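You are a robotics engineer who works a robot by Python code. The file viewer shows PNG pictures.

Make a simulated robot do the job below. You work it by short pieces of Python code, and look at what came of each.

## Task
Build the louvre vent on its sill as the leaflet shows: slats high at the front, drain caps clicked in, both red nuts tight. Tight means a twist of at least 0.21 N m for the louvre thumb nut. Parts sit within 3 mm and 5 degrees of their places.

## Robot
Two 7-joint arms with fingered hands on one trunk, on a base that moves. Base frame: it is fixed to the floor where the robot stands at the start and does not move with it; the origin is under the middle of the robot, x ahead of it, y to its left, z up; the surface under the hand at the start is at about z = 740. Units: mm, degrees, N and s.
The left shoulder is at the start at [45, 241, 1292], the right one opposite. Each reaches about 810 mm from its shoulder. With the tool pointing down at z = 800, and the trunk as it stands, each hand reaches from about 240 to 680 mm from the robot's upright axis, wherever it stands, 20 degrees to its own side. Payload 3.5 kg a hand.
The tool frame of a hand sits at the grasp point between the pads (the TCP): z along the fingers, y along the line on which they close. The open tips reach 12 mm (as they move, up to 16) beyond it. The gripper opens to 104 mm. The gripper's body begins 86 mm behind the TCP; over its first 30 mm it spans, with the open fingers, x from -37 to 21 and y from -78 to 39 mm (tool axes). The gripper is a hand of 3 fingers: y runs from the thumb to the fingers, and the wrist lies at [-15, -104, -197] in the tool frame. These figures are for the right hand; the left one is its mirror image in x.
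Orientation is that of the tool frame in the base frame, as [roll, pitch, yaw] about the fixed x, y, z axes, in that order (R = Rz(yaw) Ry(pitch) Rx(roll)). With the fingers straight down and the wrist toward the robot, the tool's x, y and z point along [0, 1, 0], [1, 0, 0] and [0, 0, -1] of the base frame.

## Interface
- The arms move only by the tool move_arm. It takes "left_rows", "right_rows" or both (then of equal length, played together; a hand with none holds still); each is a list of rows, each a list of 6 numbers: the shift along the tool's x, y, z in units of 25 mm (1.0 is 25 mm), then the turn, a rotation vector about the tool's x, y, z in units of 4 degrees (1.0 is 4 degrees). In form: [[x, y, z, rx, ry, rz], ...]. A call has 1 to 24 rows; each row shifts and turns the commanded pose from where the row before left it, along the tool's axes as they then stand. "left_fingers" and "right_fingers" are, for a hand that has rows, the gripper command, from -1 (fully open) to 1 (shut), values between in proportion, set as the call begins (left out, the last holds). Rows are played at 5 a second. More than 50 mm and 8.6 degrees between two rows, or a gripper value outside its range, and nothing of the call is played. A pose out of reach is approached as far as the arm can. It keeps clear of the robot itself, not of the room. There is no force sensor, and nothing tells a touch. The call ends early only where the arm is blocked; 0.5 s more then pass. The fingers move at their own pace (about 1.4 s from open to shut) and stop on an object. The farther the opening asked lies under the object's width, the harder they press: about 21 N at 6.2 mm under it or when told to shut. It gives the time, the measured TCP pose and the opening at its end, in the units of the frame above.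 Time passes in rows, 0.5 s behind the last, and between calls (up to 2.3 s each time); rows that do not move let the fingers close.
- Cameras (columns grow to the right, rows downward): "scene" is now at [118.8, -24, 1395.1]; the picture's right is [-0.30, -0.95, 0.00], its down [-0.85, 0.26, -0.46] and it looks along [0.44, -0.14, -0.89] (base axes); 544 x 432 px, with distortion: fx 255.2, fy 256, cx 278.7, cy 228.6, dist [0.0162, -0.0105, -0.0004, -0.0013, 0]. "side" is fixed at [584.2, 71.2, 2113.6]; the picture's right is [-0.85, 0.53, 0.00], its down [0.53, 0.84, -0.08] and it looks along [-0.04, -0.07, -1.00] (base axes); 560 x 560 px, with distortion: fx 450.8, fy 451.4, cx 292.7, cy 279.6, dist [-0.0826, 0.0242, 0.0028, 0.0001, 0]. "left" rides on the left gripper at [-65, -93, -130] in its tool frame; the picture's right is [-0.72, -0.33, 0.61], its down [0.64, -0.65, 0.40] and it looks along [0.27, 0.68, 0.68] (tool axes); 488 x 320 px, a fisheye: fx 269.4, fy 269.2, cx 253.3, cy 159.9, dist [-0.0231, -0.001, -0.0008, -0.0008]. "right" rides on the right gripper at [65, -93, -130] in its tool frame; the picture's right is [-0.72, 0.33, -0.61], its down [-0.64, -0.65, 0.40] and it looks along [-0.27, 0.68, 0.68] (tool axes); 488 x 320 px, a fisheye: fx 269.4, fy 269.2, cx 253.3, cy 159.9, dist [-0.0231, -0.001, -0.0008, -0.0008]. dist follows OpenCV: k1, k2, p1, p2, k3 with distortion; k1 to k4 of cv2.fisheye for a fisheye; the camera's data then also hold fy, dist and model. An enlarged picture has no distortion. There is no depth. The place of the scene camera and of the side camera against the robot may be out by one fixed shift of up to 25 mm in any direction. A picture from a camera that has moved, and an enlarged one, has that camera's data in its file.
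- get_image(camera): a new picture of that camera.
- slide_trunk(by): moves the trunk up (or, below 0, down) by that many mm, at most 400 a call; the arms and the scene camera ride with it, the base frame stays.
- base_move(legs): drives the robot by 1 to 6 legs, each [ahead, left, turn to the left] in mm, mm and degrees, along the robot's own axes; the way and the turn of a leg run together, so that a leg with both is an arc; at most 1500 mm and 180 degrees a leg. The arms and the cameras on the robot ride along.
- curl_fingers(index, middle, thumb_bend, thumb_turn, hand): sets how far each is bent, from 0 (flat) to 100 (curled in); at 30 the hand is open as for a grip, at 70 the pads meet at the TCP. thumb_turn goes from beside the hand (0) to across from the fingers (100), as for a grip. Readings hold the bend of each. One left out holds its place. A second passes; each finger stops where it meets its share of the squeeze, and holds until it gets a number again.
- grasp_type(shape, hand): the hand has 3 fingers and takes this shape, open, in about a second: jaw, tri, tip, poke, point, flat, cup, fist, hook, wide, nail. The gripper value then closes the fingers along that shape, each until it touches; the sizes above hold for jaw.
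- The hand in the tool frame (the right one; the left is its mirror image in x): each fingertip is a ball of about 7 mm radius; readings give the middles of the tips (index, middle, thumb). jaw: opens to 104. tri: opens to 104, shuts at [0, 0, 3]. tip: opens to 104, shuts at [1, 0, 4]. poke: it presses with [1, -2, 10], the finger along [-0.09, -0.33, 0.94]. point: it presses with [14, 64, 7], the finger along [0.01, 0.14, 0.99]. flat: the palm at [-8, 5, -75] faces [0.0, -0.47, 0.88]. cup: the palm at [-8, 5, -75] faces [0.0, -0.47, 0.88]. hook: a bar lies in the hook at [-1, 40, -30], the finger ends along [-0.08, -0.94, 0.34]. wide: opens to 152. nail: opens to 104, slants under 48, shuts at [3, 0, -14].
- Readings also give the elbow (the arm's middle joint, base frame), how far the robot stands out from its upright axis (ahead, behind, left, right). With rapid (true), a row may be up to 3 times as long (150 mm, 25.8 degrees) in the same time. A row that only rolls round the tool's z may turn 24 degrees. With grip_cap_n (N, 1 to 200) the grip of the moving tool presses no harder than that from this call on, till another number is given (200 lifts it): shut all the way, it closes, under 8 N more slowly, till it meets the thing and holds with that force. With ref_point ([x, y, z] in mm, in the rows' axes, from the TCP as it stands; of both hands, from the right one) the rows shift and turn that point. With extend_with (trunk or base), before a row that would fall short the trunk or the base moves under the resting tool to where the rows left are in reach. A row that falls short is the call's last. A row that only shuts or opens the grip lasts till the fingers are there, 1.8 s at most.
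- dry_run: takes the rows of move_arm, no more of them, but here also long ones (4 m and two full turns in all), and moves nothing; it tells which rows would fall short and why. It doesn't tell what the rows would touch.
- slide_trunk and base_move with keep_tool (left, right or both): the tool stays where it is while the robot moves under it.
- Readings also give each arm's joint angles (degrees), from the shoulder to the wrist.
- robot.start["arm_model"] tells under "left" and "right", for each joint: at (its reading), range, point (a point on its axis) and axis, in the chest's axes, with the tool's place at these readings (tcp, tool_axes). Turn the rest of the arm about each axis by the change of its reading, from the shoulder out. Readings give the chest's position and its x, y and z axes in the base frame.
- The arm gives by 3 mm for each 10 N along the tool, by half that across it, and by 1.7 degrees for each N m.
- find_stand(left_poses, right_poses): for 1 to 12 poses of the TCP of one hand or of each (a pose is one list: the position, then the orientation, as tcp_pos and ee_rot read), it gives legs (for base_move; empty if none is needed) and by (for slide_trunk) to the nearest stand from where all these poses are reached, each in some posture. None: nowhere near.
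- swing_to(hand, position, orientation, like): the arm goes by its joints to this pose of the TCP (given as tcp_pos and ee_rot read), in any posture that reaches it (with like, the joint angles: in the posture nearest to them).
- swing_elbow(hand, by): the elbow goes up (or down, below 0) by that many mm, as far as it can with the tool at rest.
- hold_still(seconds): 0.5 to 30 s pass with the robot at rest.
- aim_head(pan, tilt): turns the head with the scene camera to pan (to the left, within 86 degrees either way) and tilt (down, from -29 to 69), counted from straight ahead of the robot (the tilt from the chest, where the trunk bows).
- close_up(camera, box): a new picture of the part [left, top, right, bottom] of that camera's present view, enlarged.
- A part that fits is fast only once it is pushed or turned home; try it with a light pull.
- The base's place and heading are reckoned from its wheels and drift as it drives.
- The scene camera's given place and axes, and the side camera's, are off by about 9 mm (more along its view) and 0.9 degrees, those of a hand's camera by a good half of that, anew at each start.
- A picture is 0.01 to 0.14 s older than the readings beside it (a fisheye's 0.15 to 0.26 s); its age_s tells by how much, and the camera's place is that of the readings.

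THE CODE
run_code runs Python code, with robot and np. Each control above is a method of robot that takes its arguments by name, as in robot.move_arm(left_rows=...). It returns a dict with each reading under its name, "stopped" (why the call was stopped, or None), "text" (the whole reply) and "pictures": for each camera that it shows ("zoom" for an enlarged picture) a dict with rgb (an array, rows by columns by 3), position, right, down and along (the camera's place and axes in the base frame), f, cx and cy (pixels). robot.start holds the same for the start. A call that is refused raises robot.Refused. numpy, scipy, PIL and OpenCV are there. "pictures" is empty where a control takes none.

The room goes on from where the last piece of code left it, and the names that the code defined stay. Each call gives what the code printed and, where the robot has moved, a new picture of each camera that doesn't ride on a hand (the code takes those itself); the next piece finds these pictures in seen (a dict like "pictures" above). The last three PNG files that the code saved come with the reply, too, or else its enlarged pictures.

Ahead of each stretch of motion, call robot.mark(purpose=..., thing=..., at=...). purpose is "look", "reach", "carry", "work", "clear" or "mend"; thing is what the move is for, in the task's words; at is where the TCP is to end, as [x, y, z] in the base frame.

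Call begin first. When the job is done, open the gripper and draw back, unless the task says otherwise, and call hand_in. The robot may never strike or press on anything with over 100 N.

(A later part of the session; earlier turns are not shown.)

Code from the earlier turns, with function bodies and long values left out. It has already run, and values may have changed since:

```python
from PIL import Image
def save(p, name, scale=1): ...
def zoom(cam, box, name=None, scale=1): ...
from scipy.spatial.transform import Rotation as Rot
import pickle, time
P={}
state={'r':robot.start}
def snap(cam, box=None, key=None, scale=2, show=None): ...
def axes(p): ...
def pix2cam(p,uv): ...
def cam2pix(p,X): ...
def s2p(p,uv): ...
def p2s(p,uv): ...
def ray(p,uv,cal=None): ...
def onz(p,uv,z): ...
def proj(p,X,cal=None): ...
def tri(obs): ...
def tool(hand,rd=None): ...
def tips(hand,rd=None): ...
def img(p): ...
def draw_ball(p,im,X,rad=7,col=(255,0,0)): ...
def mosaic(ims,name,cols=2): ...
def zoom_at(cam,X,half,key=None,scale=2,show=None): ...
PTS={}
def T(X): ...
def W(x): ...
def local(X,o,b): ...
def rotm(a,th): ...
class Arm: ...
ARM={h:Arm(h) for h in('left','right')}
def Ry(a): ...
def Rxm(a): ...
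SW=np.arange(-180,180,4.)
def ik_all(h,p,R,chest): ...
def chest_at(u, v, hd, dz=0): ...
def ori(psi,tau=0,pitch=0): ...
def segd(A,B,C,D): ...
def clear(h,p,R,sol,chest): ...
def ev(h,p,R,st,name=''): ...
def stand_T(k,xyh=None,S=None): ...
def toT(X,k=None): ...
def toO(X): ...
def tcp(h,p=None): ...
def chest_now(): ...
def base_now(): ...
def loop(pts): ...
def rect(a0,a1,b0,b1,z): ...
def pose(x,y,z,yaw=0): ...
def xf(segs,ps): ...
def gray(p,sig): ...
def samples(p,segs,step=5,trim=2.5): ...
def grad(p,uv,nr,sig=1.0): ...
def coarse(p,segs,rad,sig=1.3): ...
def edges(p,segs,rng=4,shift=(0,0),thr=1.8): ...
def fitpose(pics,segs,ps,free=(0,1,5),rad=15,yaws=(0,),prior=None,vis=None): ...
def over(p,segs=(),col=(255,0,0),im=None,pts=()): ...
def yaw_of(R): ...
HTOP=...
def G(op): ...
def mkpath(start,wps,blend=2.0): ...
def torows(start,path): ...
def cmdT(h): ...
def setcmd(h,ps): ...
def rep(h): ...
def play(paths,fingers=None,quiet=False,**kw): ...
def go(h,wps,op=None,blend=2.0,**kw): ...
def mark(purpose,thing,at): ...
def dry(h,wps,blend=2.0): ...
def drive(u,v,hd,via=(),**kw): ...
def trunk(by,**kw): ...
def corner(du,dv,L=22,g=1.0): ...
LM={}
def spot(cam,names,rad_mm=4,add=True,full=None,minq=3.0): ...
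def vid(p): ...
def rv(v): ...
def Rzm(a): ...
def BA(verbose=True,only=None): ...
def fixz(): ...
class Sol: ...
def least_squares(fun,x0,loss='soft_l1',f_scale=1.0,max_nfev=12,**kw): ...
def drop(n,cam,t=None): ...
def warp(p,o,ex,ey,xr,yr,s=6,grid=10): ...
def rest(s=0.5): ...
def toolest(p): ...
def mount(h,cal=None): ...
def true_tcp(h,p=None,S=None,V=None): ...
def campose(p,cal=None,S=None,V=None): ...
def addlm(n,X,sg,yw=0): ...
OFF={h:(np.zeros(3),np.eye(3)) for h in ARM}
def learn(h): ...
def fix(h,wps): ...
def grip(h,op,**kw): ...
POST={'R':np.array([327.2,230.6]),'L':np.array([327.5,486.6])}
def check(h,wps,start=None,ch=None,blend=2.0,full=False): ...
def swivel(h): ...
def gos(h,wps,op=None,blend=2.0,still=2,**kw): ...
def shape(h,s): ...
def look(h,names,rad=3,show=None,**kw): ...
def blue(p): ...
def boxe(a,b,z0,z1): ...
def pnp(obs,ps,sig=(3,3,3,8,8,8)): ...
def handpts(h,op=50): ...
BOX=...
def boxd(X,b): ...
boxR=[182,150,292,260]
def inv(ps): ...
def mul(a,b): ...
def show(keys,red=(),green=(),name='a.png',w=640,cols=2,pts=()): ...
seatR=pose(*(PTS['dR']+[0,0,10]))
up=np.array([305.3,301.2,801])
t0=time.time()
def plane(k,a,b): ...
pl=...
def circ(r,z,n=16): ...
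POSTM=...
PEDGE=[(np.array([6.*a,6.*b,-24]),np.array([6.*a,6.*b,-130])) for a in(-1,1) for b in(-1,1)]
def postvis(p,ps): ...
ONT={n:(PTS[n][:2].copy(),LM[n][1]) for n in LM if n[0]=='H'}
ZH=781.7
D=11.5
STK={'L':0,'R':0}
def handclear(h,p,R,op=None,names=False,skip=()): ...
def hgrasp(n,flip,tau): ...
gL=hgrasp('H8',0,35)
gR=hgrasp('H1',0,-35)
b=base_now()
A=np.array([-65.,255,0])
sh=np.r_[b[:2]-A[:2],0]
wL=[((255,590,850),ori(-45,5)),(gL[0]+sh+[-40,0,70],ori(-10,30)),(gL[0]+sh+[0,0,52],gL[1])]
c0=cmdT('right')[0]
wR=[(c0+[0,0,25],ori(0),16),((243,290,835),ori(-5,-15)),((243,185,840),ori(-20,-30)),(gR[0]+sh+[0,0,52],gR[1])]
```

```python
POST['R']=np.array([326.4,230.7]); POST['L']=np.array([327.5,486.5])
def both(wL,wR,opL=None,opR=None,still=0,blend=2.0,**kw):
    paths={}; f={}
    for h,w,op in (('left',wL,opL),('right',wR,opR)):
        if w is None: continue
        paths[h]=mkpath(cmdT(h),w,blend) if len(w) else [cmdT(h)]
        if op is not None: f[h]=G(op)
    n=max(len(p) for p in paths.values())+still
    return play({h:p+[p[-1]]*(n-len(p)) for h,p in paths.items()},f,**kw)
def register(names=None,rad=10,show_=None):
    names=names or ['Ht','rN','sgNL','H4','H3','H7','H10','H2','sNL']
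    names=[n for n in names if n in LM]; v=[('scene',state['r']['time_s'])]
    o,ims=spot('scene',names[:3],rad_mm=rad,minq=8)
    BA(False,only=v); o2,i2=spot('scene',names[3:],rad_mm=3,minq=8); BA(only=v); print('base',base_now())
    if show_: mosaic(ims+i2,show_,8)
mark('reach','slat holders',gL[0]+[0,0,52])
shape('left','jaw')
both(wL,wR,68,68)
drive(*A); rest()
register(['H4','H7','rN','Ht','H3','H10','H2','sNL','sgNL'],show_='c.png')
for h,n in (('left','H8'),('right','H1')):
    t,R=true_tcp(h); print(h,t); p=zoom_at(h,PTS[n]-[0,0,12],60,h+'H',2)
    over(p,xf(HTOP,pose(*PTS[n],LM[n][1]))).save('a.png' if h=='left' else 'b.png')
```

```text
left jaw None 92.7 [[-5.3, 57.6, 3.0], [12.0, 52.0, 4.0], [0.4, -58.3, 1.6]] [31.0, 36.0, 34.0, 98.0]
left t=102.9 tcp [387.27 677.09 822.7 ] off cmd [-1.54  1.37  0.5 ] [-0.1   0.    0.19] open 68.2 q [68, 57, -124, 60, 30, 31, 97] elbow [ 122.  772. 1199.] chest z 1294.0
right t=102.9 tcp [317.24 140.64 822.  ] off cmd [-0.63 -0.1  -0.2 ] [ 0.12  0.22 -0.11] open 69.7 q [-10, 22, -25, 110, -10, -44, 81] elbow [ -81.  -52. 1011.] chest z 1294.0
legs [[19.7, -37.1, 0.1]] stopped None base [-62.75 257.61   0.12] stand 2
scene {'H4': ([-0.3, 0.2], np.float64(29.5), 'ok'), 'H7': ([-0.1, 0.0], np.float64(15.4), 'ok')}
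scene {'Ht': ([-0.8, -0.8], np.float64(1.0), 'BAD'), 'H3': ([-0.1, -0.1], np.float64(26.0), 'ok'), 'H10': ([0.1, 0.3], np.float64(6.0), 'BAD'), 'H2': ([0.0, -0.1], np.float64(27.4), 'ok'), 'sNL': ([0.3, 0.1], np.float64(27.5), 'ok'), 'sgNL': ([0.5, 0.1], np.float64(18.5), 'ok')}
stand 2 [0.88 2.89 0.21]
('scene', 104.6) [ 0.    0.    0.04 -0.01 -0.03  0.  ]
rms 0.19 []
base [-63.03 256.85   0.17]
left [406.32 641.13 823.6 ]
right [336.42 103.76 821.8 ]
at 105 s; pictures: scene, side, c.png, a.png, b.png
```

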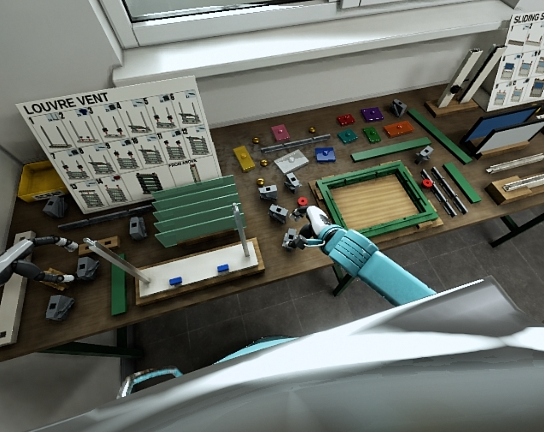

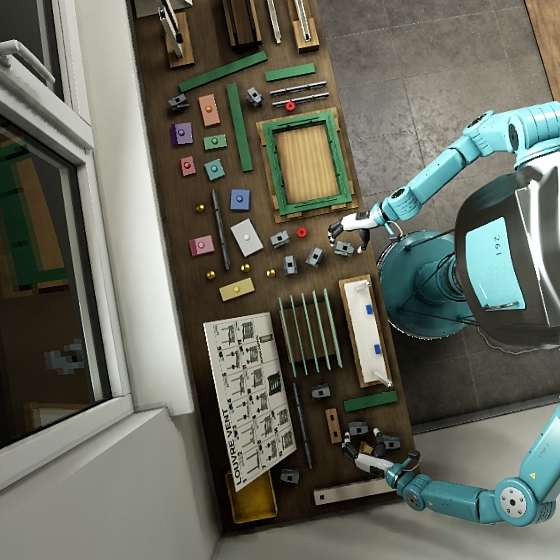

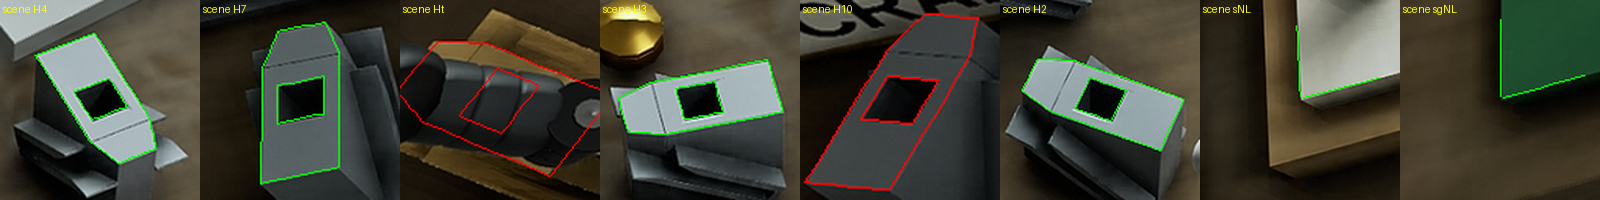

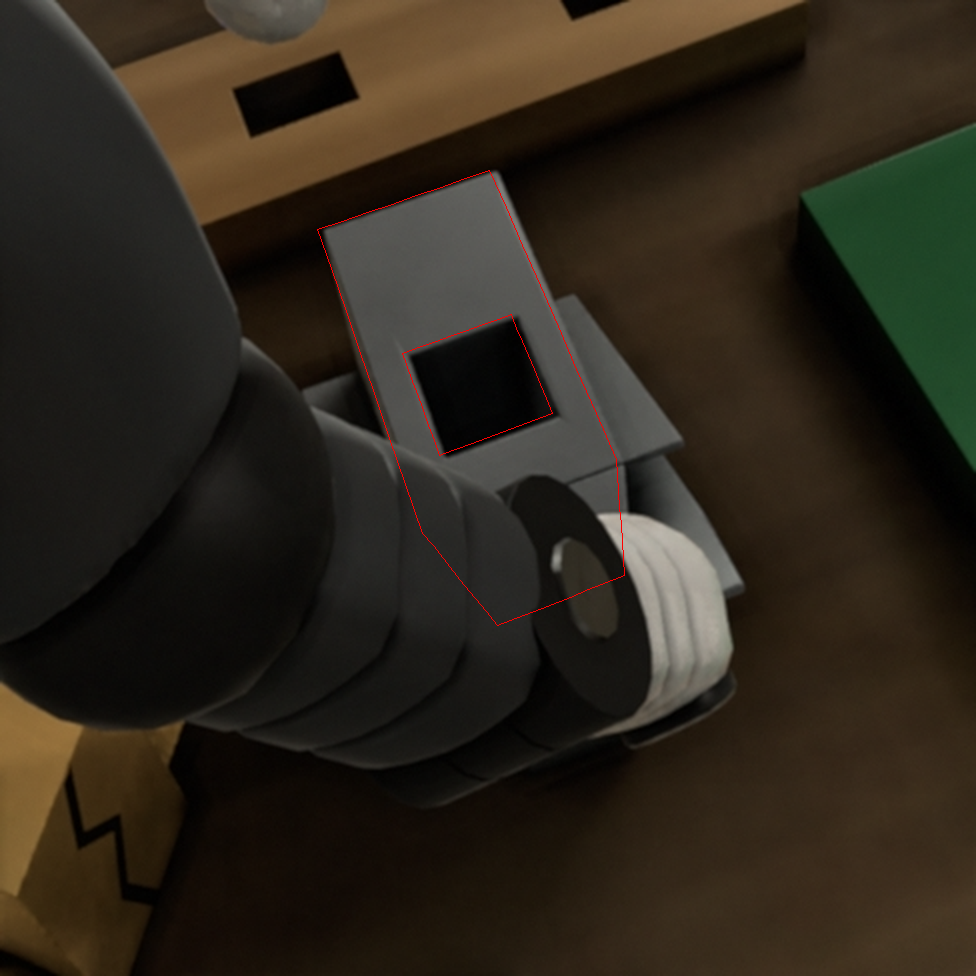

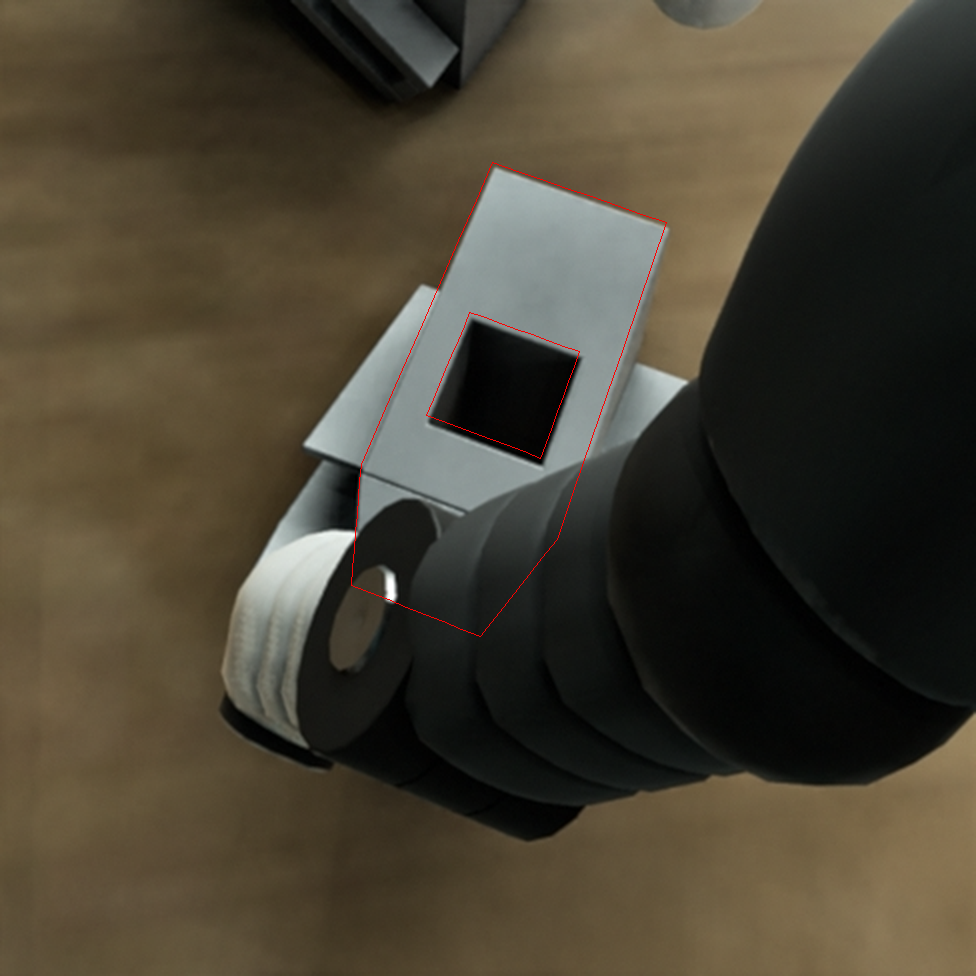

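```python
HFIT=[HTOP[i] for i in(0,1,5,6,7,8,9)]
def seeholder(h,n,key=None):
    p=zoom_at(h,PTS[n]-[0,0,5],55,key or h+'H',2); ps,e,c=fitpose([p],HFIT,pose(*PTS[n],LM[n][1]),rad=25,yaws=(-2,0,2))
    print(h,n,'seen at',ps[0]-PTS[n],round(yaw_of(ps[1])-LM[n][1],1),round(e,2),c); return ps
HELD={}
def gone(n):
    ONT.pop(n,None); LM.pop(n,None)
sL=seeholder('left','H8'); sR=seeholder('right','H1'); learn('left'); learn('right')
gL=(sL[0]-[0,0,D],ori(yaw_of(sL[1]),35)); gR=(sR[0]-[0,0,D],ori(yaw_of(sR[1]),-35))
mark('reach','slat holders',gL[0])
both(fix('left',[(gL[0]+[0,0,25],gL[1],25),(gL[0],gL[1],14)]),fix('right',[(gR[0]+[0,0,25],gR[1],25),(gR[0],gR[1],14)]),blend=1.5,quiet=True)
both([],[],0,0,grip_cap_n=8)
BOXH={'left':[180,110,340,270],'right':[166,110,326,270]}
for h,s in (('left',sL),('right',sR)):
    print(state['r'][h+'_fingertips']); p=snap(h,BOXH[h],h+'G',2)
    ps,e,c=fitpose([p],HFIT,s,free=(0,1,2,3,4,5),rad=25,prior=(3,3,1,2,2,3)); print(h,ps[0]-s[0],np.degrees(Rot.from_matrix(ps[1]@s[1].T).as_rotvec()),e,c)
    HELD[h]=mul(inv(true_tcp(h)),ps); over(p,xf(HTOP,ps)).save('a.png' if h=='left' else 'b.png')
```

```text
left H8 seen at [-0.45 -0.58  0.  ] -0.3 0.06 127
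right H1 seen at [-0.73 -0.05  0.  ] 0.1 0.13 133
left true-cmd [-1.04 -0.37 -1.19] [-0.22  0.03  0.01]
right true-cmd [-0.28  0.71  0.85] [ 0.02 -0.07  0.  ]
left t=107.8 tcp [408.02 636.86 770.2 ] off cmd [-1.05 -1.51 -1.2 ] [-0.23 -0.14 -0.22] open 47.5 q [57, 46, -121, 41, 33, 39, 97] elbow [ 152.  696. 1144.] chest z 1293.3
right t=107.8 tcp [336.69 105.89 769.1 ] off cmd [-0.4   3.04 -0.27] [ 0.1   0.07 -0.14] open 46.9 q [-9, 18, -24, 99, -13, -34, 82] elbow [ -58.  -68. 1004.] chest z 1293.3
[[-6.5, 29.8, 4.2], [11.4, 30.3, 4.5], [-0.7, -33.0, 2.9]]
left [-1.4   0.61  0.18] [ 0.15 -0.45  0.17] 0.08116538371283834 112
[[5.9, 28.8, 4.0], [-11.1, 29.7, 3.2], [-0.4, -33.2, 2.3]]
right [-1.95  2.48 -0.54] [ 0.03 -0.76 -1.03] 0.07975292908333777 120
at 108 s; pictures: scene, side, a.png, b.png
```

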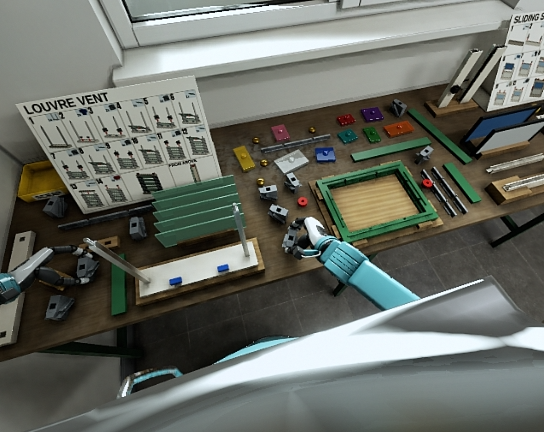

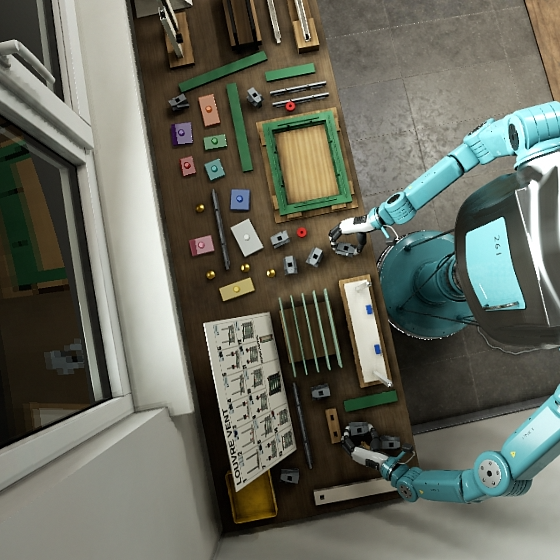

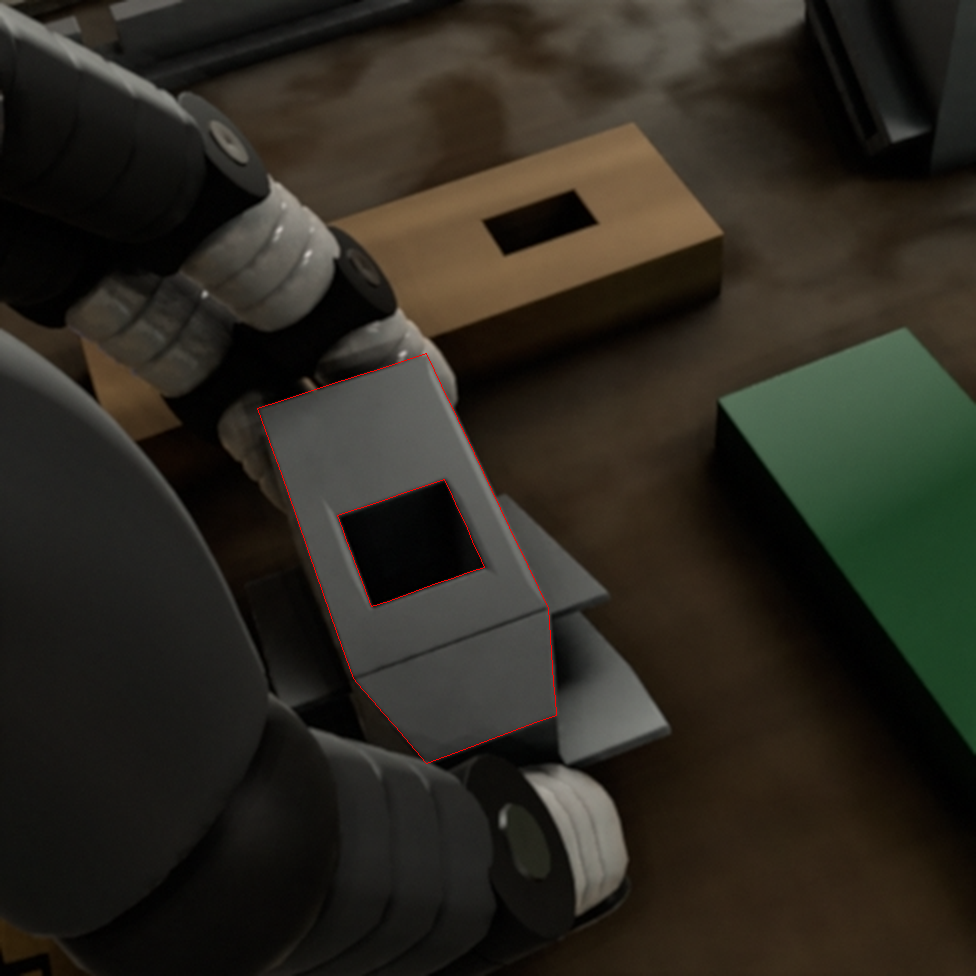

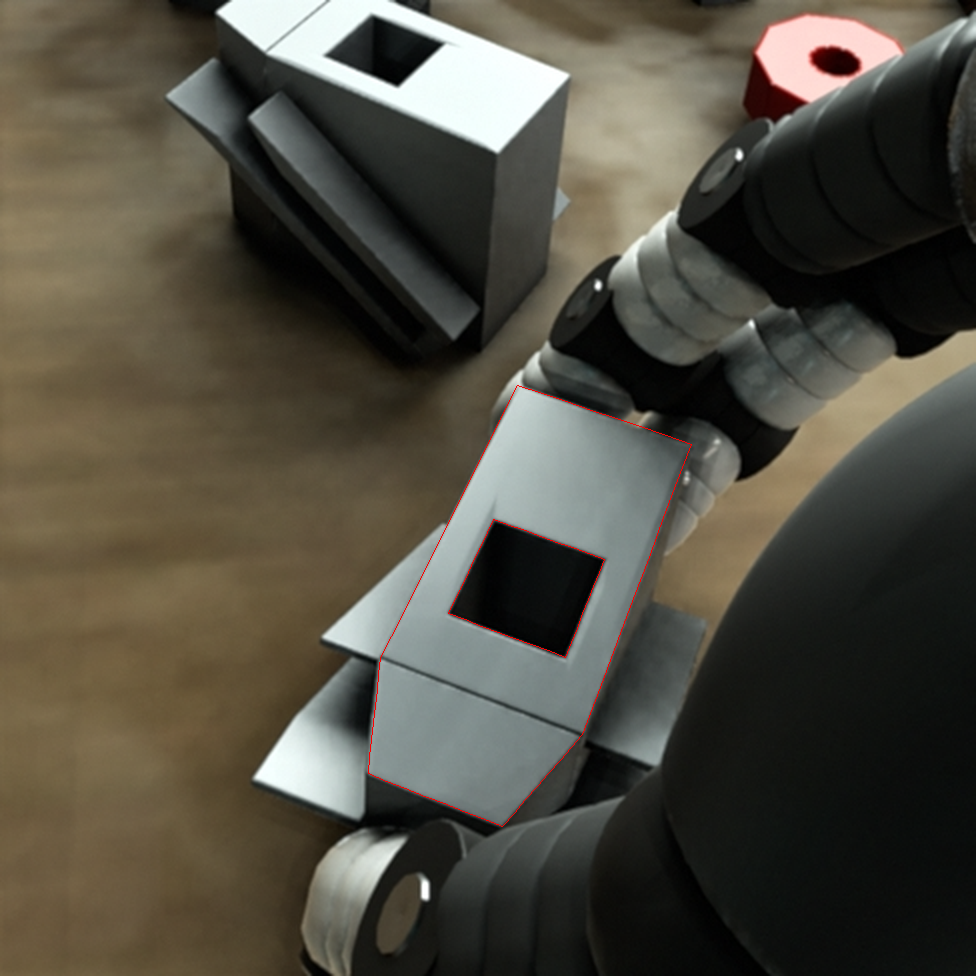

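```python
REF={}
def noteheld(h,s):
    p=P[h+'G']; ps,e,c=fitpose([p],HTOP,mul(true_tcp(h,p),HELD[h]),free=(0,1,2,3,4,5),rad=0,prior=(3,3,1,2,2,3))
    up,e2,c=fitpose([p],HTOP,(np.r_[ps[0][:2],ZH],Rzm(yaw_of(ps[1]))),free=(0,1,2,5),rad=0,prior=(3,3,0.5,3))
    HELD[h]=mul(inv(true_tcp(h,p)),up); REF[h]=mul(inv(ps),up); print(h,'held',HELD[h][0],'bias',REF[h][0],np.degrees(Rot.from_matrix(REF[h][1]).as_rotvec()),round(e,2),round(e2,2),up[0][2])
noteheld('left',sL); noteheld('right',sR); gone('H8'); gone('H1')
def tool_for(h,ps): return mul(ps,inv(HELD[h]))
SIDE={'L':1,'R':-1}
def lookpose(h,k,off=28,dz=10): return tool_for(h,pose(POST[k][0],POST[k][1]+SIDE[k]*off,1012+42+dz,-0.1))
mark('carry','slat holders',lookpose('left','L')[0])
trunk(70); state['op']=48
tL=lookpose('left','L'); tR=lookpose('right','R')
wL=fix('left',[(tL[0]+[15,45,-8],tL[1]),(tL[0],tL[1],25)]); wR=fix('right',[(tR[0]+[5,-45,-8],tR[1]),(tR[0],tR[1],25)])
check('left',wL); check('right',wR); dry('left',wL); dry('right',wR)
```

```text
left held [ -6.23  -1.72 -10.67] bias [-0.2   0.04  0.31] [-0.26  0.43 -0.08] 0.08 0.08 782.4434972737733
right held [  6.76  -3.05 -10.37] bias [-0.34 -0.08  0.57] [0.06 0.56 0.02] 0.08 0.08 782.1027349762119
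trunk None [42.0, 255.1, 1363.9] [0.9371, -0.3472, -0.0362] [-458.0, 296.0]
left 9 rows; L 332.0 560.0 margin 22.0 arm clear (worst swivel) 26.0 hand clear 39.0 swivel ok -8.0 104.0
right 9 rows; L 308.0 419.0 margin 16.0 arm clear (worst swivel) 12.0 hand clear 38.0 swivel ok -8.0 112.0
9 rows: every row is in reach
left fingertips at the last pose, as now bent (base frame): [[514.0, 346.0, 1054.0], [519.0, 358.0, 1044.0], [457.0, 372.0, 1051.0]]
9 rows: every row is in reach
right fingertips at the last pose, as now bent (base frame): [[409.0, 70.0, 1050.0], [404.0, 56.0, 1040.0], [348.0, 85.0, 1047.0]]
at 109 s; pictures: scene, side
```

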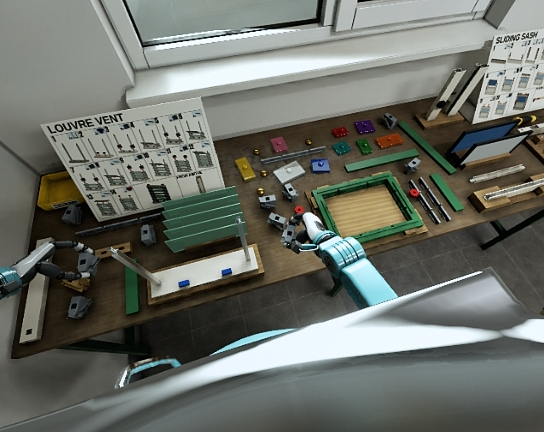

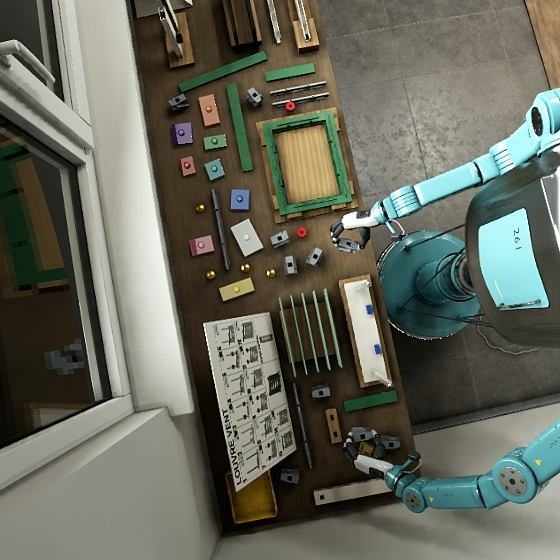

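```python
both(wL,wR,still=2); print(swivel('left'),swivel('right'))
snap('left',None,'Lf',2,'a.png'); snap('right',None,'Rf',2,'b.png')
ims=[]
for h,k in(('left','L'),('right','R')):
    p=zoom_at(h,(*POST[k],1015),75,h+'P',2); ps=mul(true_tcp(h),HELD[h]); ims.append(over(p,xf(POSTM,pose(*POST[k],1012)),(0,255,0),over(p,xf(HTOP,ps))).resize((800,800),Image.LANCZOS))
mosaic(ims,'c.png')
```

```text
left t=114.2 tcp [ 330.83  515.08 1053.5 ] off cmd [0.57 1.22 0.62] [0.22 0.18 0.21] open 45.7 q [12, -6, 35, 122, -143, 106, 172] elbow [  43.  483. 1072.] chest z 1363.8
right t=114.2 tcp [ 331.27  204.2  1050.  ] off cmd [ 1.58  1.74 -0.77] [ 0.08  0.28 -0.2 ] open 46.5 q [9, 20, -27, 127, 24, -72, 51] elbow [  32.  -75. 1077.] chest z 1363.8
-20.0 28.0
at 114 s; pictures: scene, side, a.png, b.png, c.png
```

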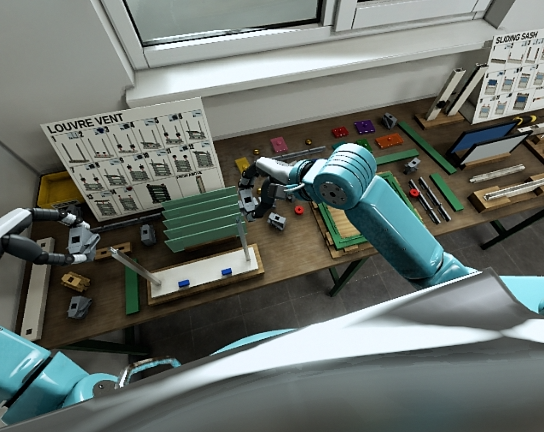

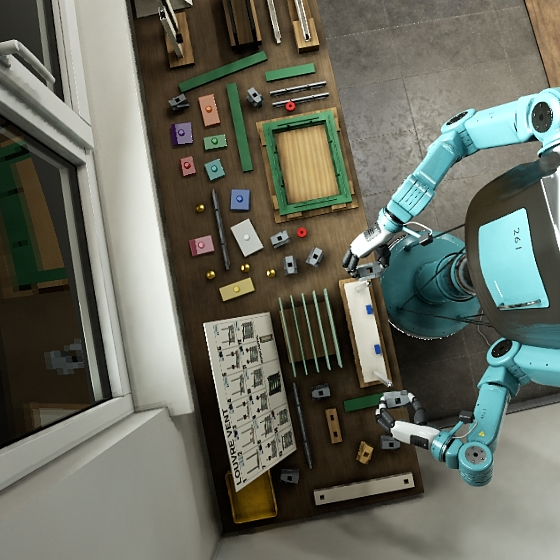

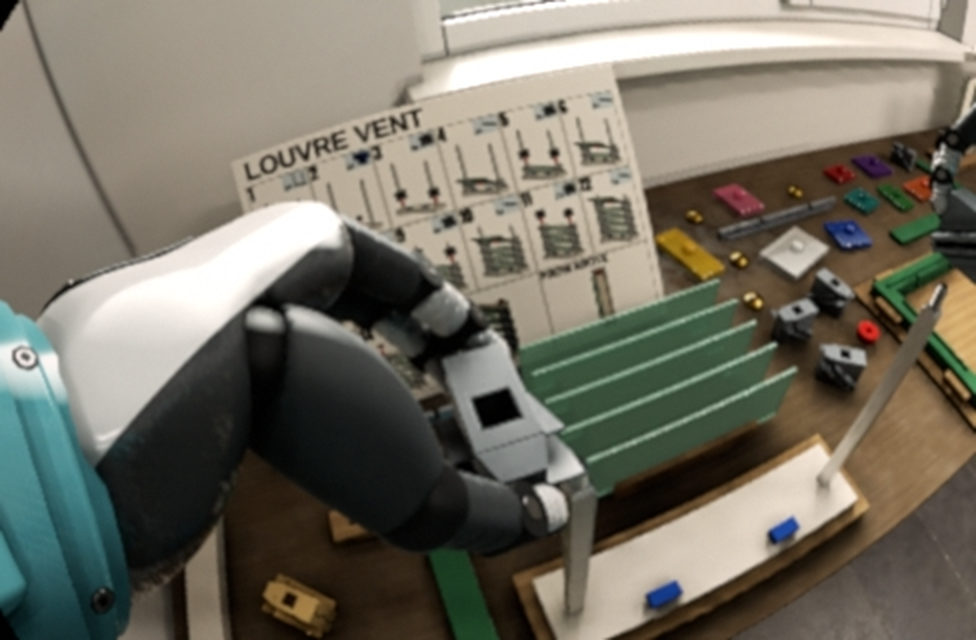

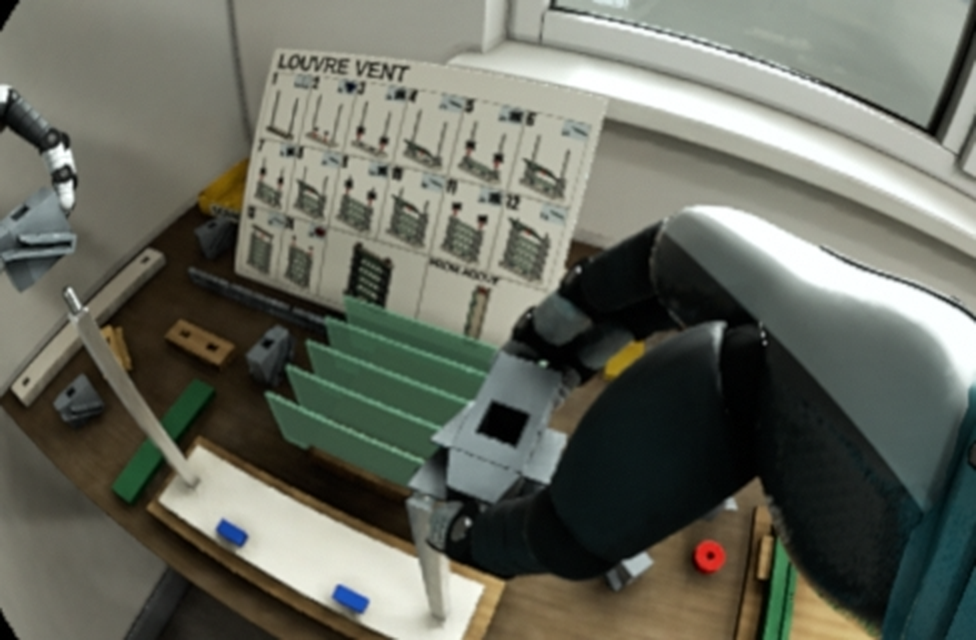

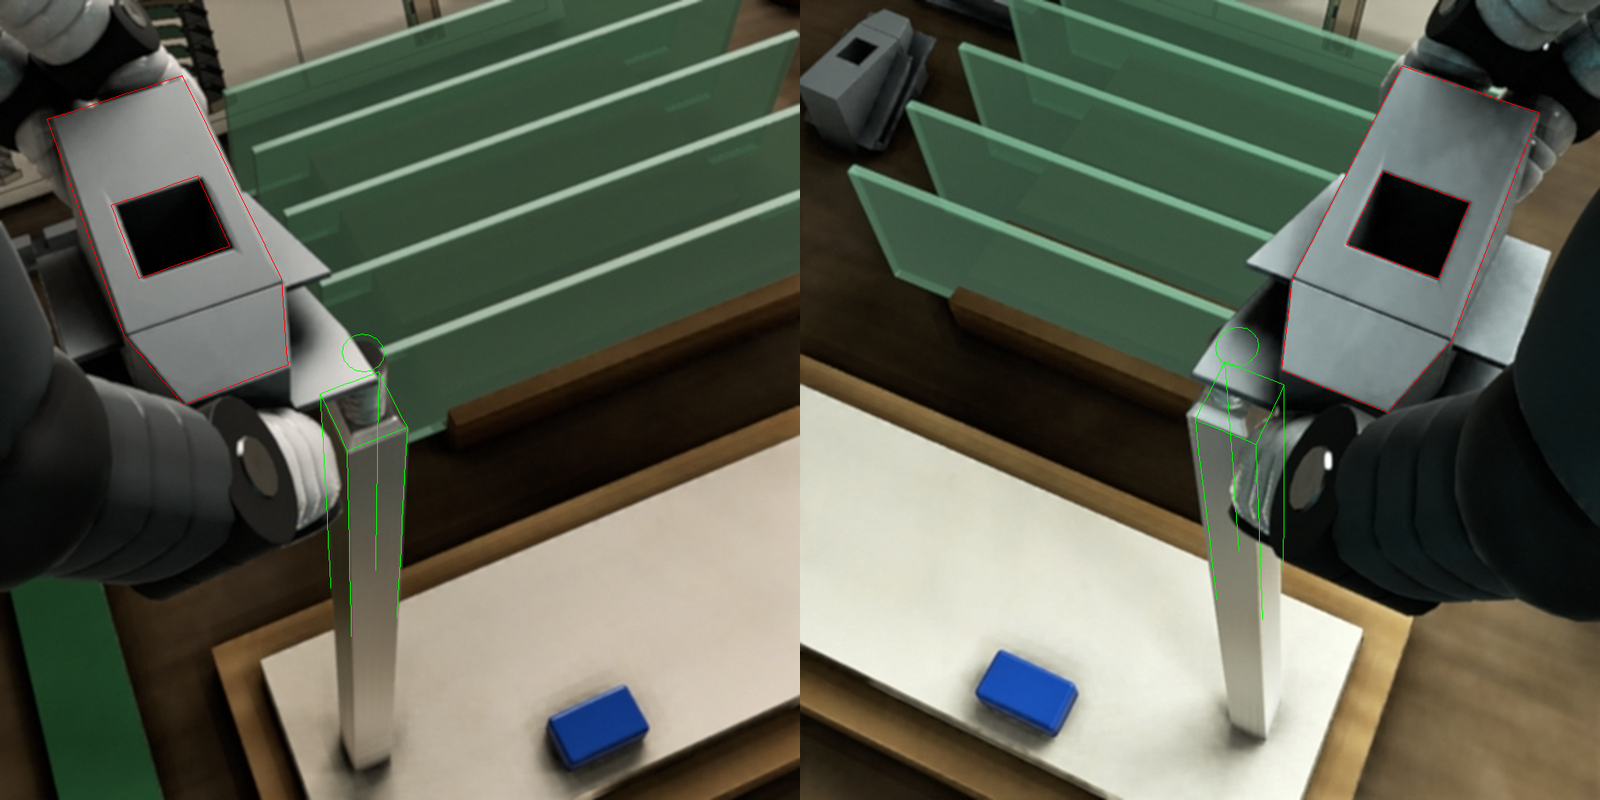

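```python
def postsegs(k):
    o=np.r_[POST[k],1012]; zb=769.4+42*STK[k]-1012
    def vis(p,ps):
        c=campose(p)[0]-ps[0]; E=[(np.array([6.*a,6.*b,-23]),np.array([6.*a,6.*b,min(zb+6,-26)])) for a in(-1,1) for b in(-1,1)]
        ang=[np.arctan2(c[0]*a[1]-c[1]*a[0],(c[:2]-a[:2])@c[:2]) for a,b in E]; S=[E[int(np.argmin(ang))],E[int(np.argmax(ang))]]
        S+=[s for s in rect(-6,6,-6,6,-21) if (s[0]+s[1])[:2]@(c[:2]-(s[0]+s[1])[:2]/2)>0]
        return S
    return vis
def sillsegs(k):
    o=np.r_[POST[k],1012]; c=[PTS[n] for n in('sNR','sFR','sFL','sNL')]; return [(a-o,b-o) for a,b in loop(c)]
def align(h,k,name=None,extra=True):
    p=zoom_at(h,(*POST[k],1012),75,h+'P',2); q=zoom_at(h,(POST[k][0],POST[k][1]-SIDE[k]*25,769+42*STK[k]),60,h+'Q',2); vis=postsegs(k); S=sillsegs(k) if STK[k]==0 else []
    TOP=xf(HTOP,pose(0,0,769.4+42*STK[k]-1012)) if STK[k]>0 else []
    pp,e,c=fitpose([p,q],None,pose(*POST[k],1012),free=(0,1,2,3,4,5),rad=10,prior=(0.6,0.6,0.25,0.08,0.08,0.08),vis=lambda p_,ps:vis(p_,ps)+(S if p_ is q else []))
    t0=true_tcp(h); ps0=mul(mul(t0,HELD[h]),inv(REF[h])); hp,e2,c2=fitpose([p],HTOP,ps0,free=(0,1,2,3,4,5),rad=8,prior=(0.5,0.5,0.15,0.6,0.6,1)); hq=mul(hp,REF[h])
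    rel=mul(inv(pp),hq); bot=rel[0]+rel[1]@[0,0,-42]
    print(h,'post off',pp[0]-np.r_[POST[k],1012],np.degrees(Rot.from_matrix(pp[1]).as_rotvec()),round(e,2),c,'| slip',hp[0]-ps0[0],np.degrees(Rot.from_matrix(hp[1]@ps0[1].T).as_rotvec()),round(e2,2),'| holder bottom vs stud',bot,'tilt',np.degrees(Rot.from_matrix(rel[1]).as_rotvec()))
    HELD[h]=mul(inv(t0),hq); tt=mul(mul(pose(*POST[k],1012),inv(pp)),t0); c,Rc=cmdT(h); OFF[h]=(c-tt[0],Rc@tt[1].T)
    im=over(p,xf(vis(p,pp)+circ(3.6,0),pp),(0,255,0),over(p,xf(HTOP,hp))); return im.resize((700,700),Image.LANCZOS)
mosaic([align('left','L'),align('right','R')],'a.png'); print(OFF)
def down(h,k,yaw=-0.1):
    f=lambda z:tool_for(h,pose(*POST[k],z+42,yaw)); zs=769.4+42*STK[k]
    return f,zs
for h,k in(('left','L'),('right','R')):
    f,zs=down(h,k); w=fix(h,[(*f(1020),20),(*f(980),8),(*f(zs),30)]); dry(h,w)
```

```text
left post off [-0.67  0.17  0.02] [ 0.02  0.06 -0.06] 0.15 346 | slip [-0.26 -0.49 -0.02] [ 1.81  0.13 -0.51] 0.08 | holder bottom vs stud [ 1.13 29.75 10.85] tilt [ 2.21  0.14 -0.33]
right post off [0.15 1.88 0.67] [-0.34  0.09 -0.18] 0.13 324 | slip [0.04 0.14 0.03] [ 0.21 -0.07 -0.36] 0.08 | holder bottom vs stud [  1.51 -27.71   8.03] tilt [ 0.75  0.16 -0.47]
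{'left': (array([-0.45, -0.36,  0.36]), array([[ 1.,  0., -0.],
       [-0.,  1.,  0.],
       [ 0., -0.,  1.]])), 'right': (array([-1.26, -0.42,  1.16]), array([[ 1.  , -0.  , -0.  ],
       [ 0.  ,  1.  ,  0.01],
       [ 0.  , -0.01,  1.  ]]))}
16 rows: left hand would fall short: row 2, 3 (row 2: the arm would meet the robot's body; short by 10.0 mm and 1.0 degrees; another posture of the arm reaches the last pose; with extend_with the robot looks for a place from which the rows are in reach)
left fingertips at the last pose, as now bent (base frame): [[502.0, 320.0, 800.0], [507.0, 332.0, 790.0], [445.0, 347.0, 797.0]]
16 rows: every row is in reach
right fingertips at the last pose, as now bent (base frame): [[416.0, 97.0, 799.0], [411.0, 84.0, 789.0], [355.0, 113.0, 797.0]]
at 114 s; pictures: scene, side, a.png
```

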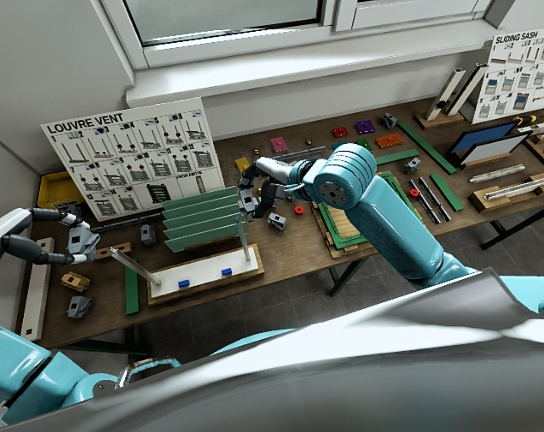

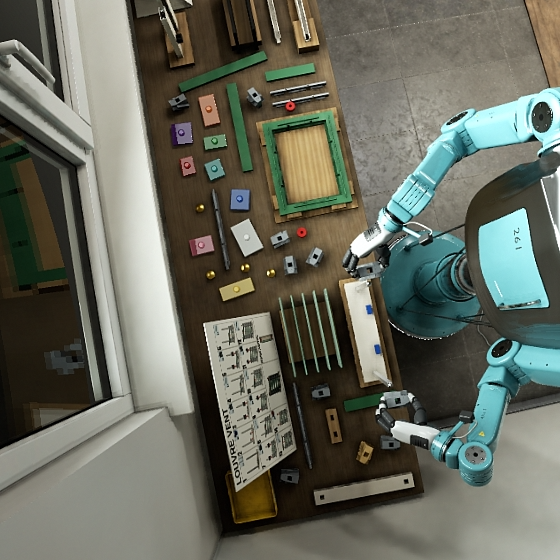

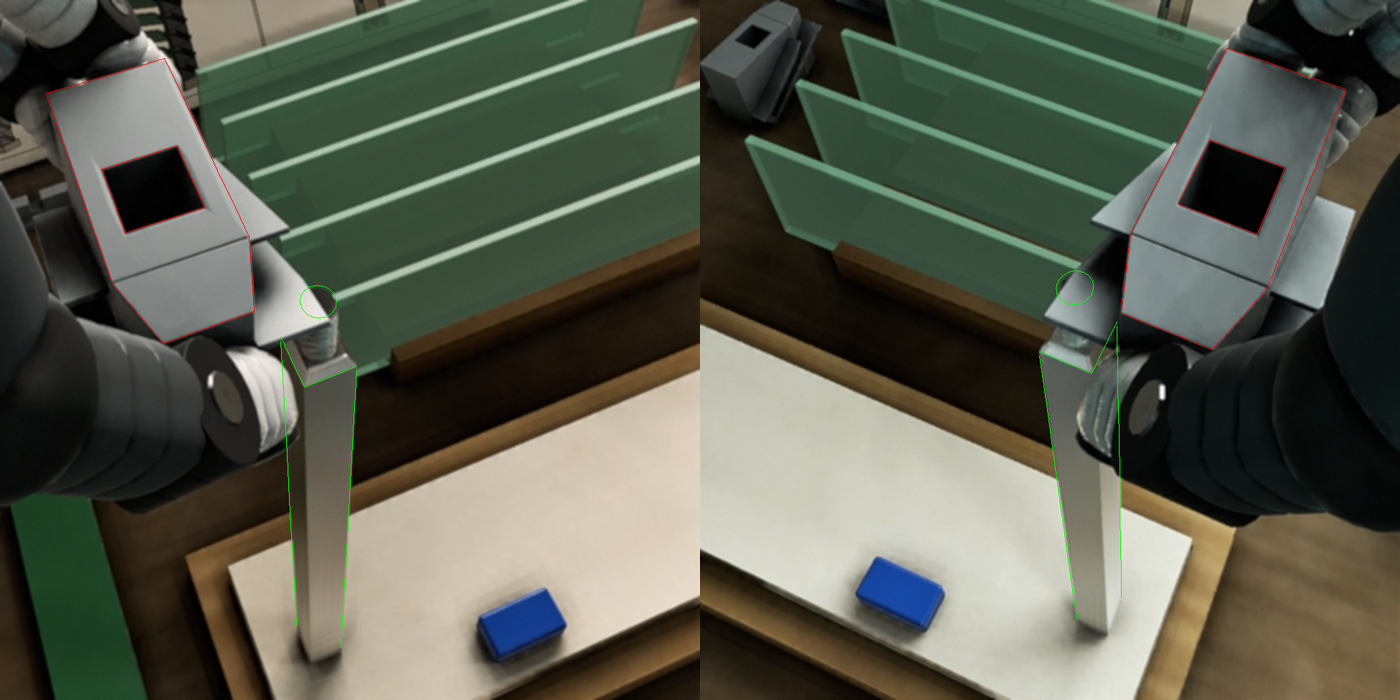

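```python
f,zs=down('left','L'); ch=chest_now()
for z in(1020,950,860,770):
    s=ik_all('left',*f(z),ch); i=(SW>=-40)&(SW<=60)&(SW%20==0)
    print(z,'L',round(s['L'])); print(np.c_[SW[i],s['qb'][i],s['el'][i]].round().astype(int))
q0=np.array(state['r']['left_joint angles']); t0,R0=tcp('left')
def simq(h,q0,q1,n=11,ch=None):
    cp,cR=ch or chest_now()
    for a in np.linspace(0,1,n):
        p,R,pts,ax=ARM[h].fk(q0+(q1-q0)*a); p=cR@p+cp; R=cR@R; print(round(a,1),p.round(),(cR@pts[3]+cp).round(),handclear(h,p,R,names=True))
s=ik_all('left',t0+[0,0,40],R0,ch); i=np.argmin(abs(SW-24)); print(s['qa'][i]); simq('left',q0,s['qa'][i])
```

```text
1020 L 325
[[ -40   19  -22   45  124 -156  111  159   73  404 1094]
 [ -20    8   -8   31  124 -143  102  175   26  468 1067]
 [   0    1    7   21  124 -133   90 -171  -10  543 1064]
 [  20   -4   23   11  124 -126   75 -160  -32  621 1087]
 [  40   -6   40    2  124 -122   60 -149  -36  692 1131]
 [  60   -5   57  -10  124 -121   45 -137  -22  748 1192]]
950 L 366
[[ -40   14  -22   47  114 -153  100  151   48  403 1086]
 [ -20    3  -10   32  114 -142   90  166    0  461 1064]
 [   0   -4    5   20  114 -133   79  179  -34  532 1062]
 [  20   -8   20    9  114 -126   65 -170  -51  606 1081]
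 [  40   -9   36   -3  114 -122   51 -158  -49  675 1119]
 [  60   -5   52  -17  114 -122   36 -145  -27  731 1170]]
860 L 429
[[ -40   11  -20   49   97 -149   86  141   33  415 1078]
 [ -20    1   -9   33   97 -138   77  154  -10  466 1062]
 [   0   -5    4   18   97 -129   65  165  -40  527 1062]
 [  20   -8   18    5   97 -122   53  175  -52  593 1076]
 [  40   -7   32   -9   97 -116   39 -174  -45  655 1105]
 [  60   -2   46  -27   97 -114   25 -162  -19  705 1143]]
770 L 501
[[ -40   12  -14   51   73 -144   71  129   39  447 1072]
 [ -20    4   -5   33   73 -132   63  139    5  485 1062]
 [   0   -1    5   17   73 -121   53  147  -17  532 1062]
 [  20   -2   16    1   73 -109   42  155  -24  582 1072]
 [  40   -1   28  -16   73  -98   30  159  -16  630 1091]
 [  60    5   38  -36   73  -82   18  159    7  669 1116]]
[ -0.47  30.81  14.63 125.84  59.61 -80.58  25.34]
0.0 [ 332.  515. 1054.] [  43.  481. 1070.] {}
0.1 [ 380.  504. 1127.] [  38.  499. 1068.] {}
0.2 [ 399.  502. 1218.] [  32.  518. 1067.] {}
0.3 [ 396.  521. 1305.] [  26.  537. 1068.] {}
0.4 [ 388.  566. 1366.] [  20.  555. 1070.] {}
0.5 [ 393.  623. 1386.] [  14.  573. 1073.] {}
0.6 [ 416.  666. 1361.] [   8.  591. 1077.] {}
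0.7 [ 443.  674. 1299.] [   2.  609. 1083.] {}
0.8 [ 450.  639. 1218.] [  -4.  626. 1090.] {}
0.9 [ 414.  576. 1142.] [  -9.  642. 1098.] {}
1.0 [ 331.  515. 1094.] [ -14.  658. 1107.] {}
at 114 s; pictures: none, as the robot has not moved
```

```python
f,zs=down('right','R'); mark('carry','slat holder',f(zs)[0])
c0,Rc=cmdT('left')
wR=fix('right',[(*f(1020),20),(*f(1000),10),(*f(978),5)])
both([(c0+[10,85,25],Rc,25)],wR,blend=1.2,still=1)
p=zoom_at('right',(*POST['R'],1010),70,'RI',2); zoom_at('scene',(*POST['R'],1000),30,'CI',2)
ps0=mul(mul(true_tcp('right'),HELD['right']),inv(REF['right'])); hp,e2,c2=fitpose([p],HTOP,ps0,free=(0,1,2,3,4,5),rad=10,prior=(1,1,1,1,1,1)); print('slip',hp[0]-ps0[0],np.degrees(Rot.from_matrix(hp[1]@ps0[1].T).as_rotvec()),e2,hp[0])
show(['RI','CI'],xf(HTOP,hp),xf(POSTM,pose(*POST['R'],1012)),w=700)
```

```text
left t=116.5 tcp [ 341.2   596.55 1077.8 ] off cmd [ 0.94 -2.31 -0.08] [0.22 0.18 0.21] open 45.6 q [18, 7, 42, 112, -134, 110, 172] elbow [  70.  554. 1085.] chest z 1363.1
right t=116.5 tcp [ 328.83  231.04 1007.7 ] off cmd [ 0.73  0.46 -1.06] [ 0.14  0.18 -0.24] open 46.5 q [7, 17, -32, 120, 17, -66, 50] elbow [  19.  -54. 1074.] chest z 1363.1
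slip [-0.36  0.05  0.58] [-0.79  0.31 -0.16] 0.06975314048091759 [ 326.12  232.47 1020.72]
at 117 s; pictures: scene, side, a.png
```

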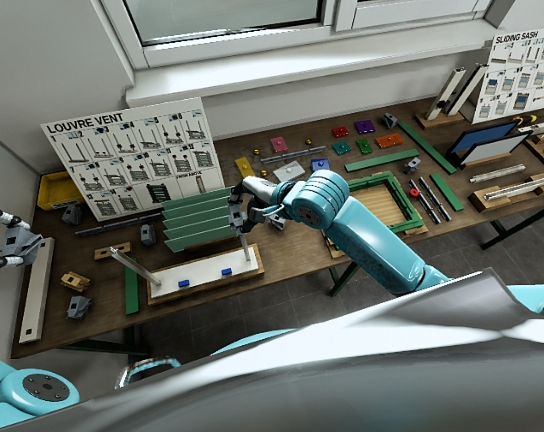

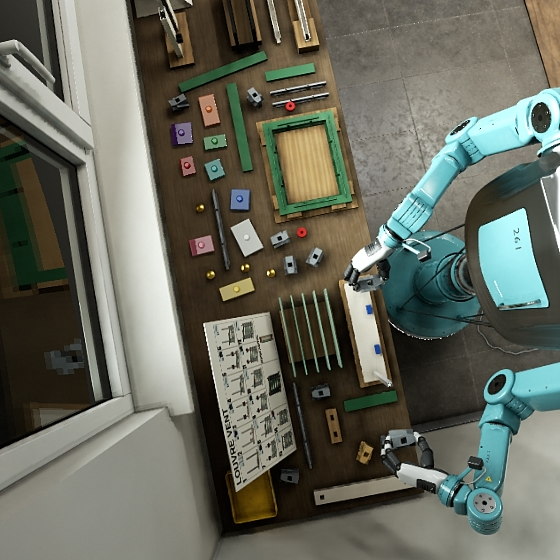

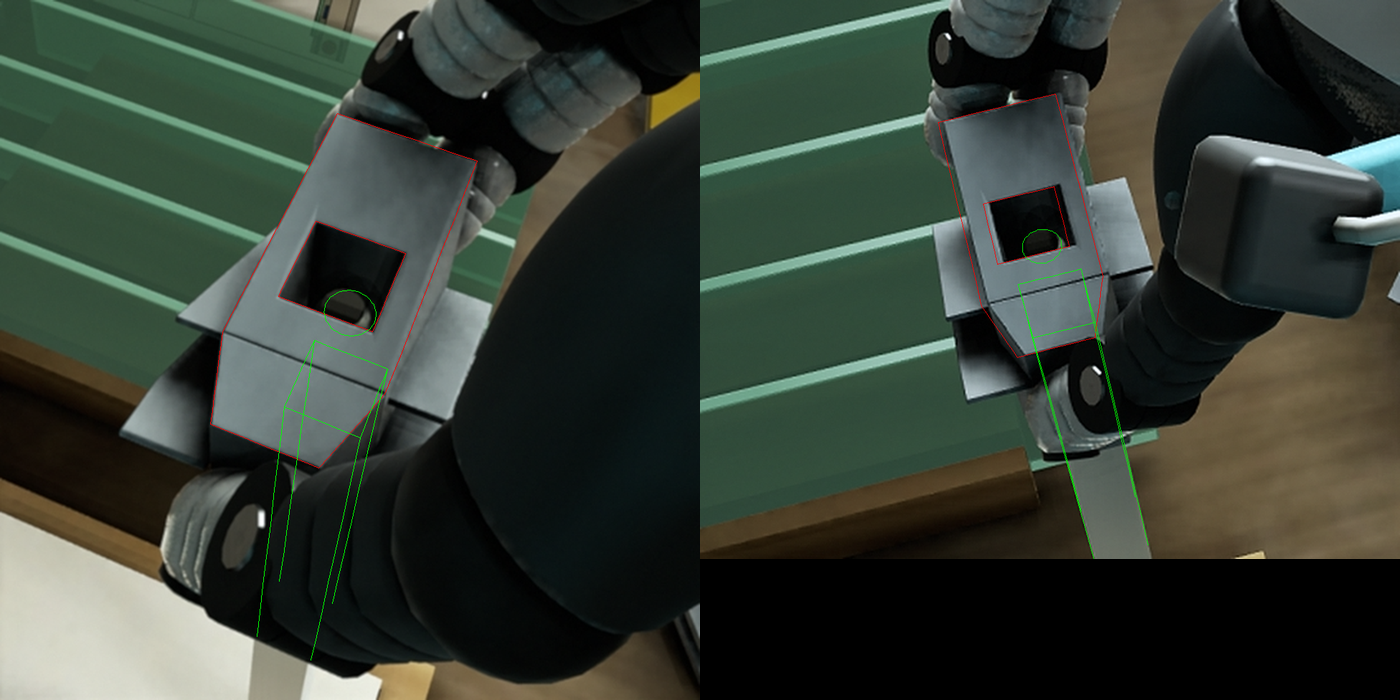

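```python
OFF['right']=(OFF['right'][0]+[0,-0.6,0],OFF['right'][1])
gos('right',fix('right',[(*f(930),18),(*f(zs+18),28),(*f(zs),8)]),blend=1.2,still=1)
p=zoom_at('right',(*POST['R'],zs+35),80,'RI',2); zoom_at('scene',(*POST['R'],zs+30),25,'CI',2)
ps0=mul(mul(true_tcp('right'),HELD['right']),inv(REF['right'])); hp,e2,c2=fitpose([p],HTOP,ps0,free=(0,1,2,3,4,5),rad=10,prior=(1,1,1,1,1,1)); print('slip',hp[0]-ps0[0],np.degrees(Rot.from_matrix(hp[1]@ps0[1].T).as_rotvec()),e2,hp[0])
show(['RI','CI'],xf(HTOP,pose(*POST['R'],zs+42)),w=700)
```

```text
right t=119.2 tcp [327.48 231.5  799.9 ] off cmd [-0.61  1.52 -0.26] [ 0.14  0.18 -0.24] open 46.2 q [6, 13, -38, 77, 20, -24, 39] elbow [  10.  -35. 1068.] chest z 1363.1
slip [-1.6  -0.24  2.62] [0.07 2.13 0.39] 0.13073178523563492 [323.25 231.43 814.35]
at 119 s; pictures: scene, side, a.png
```

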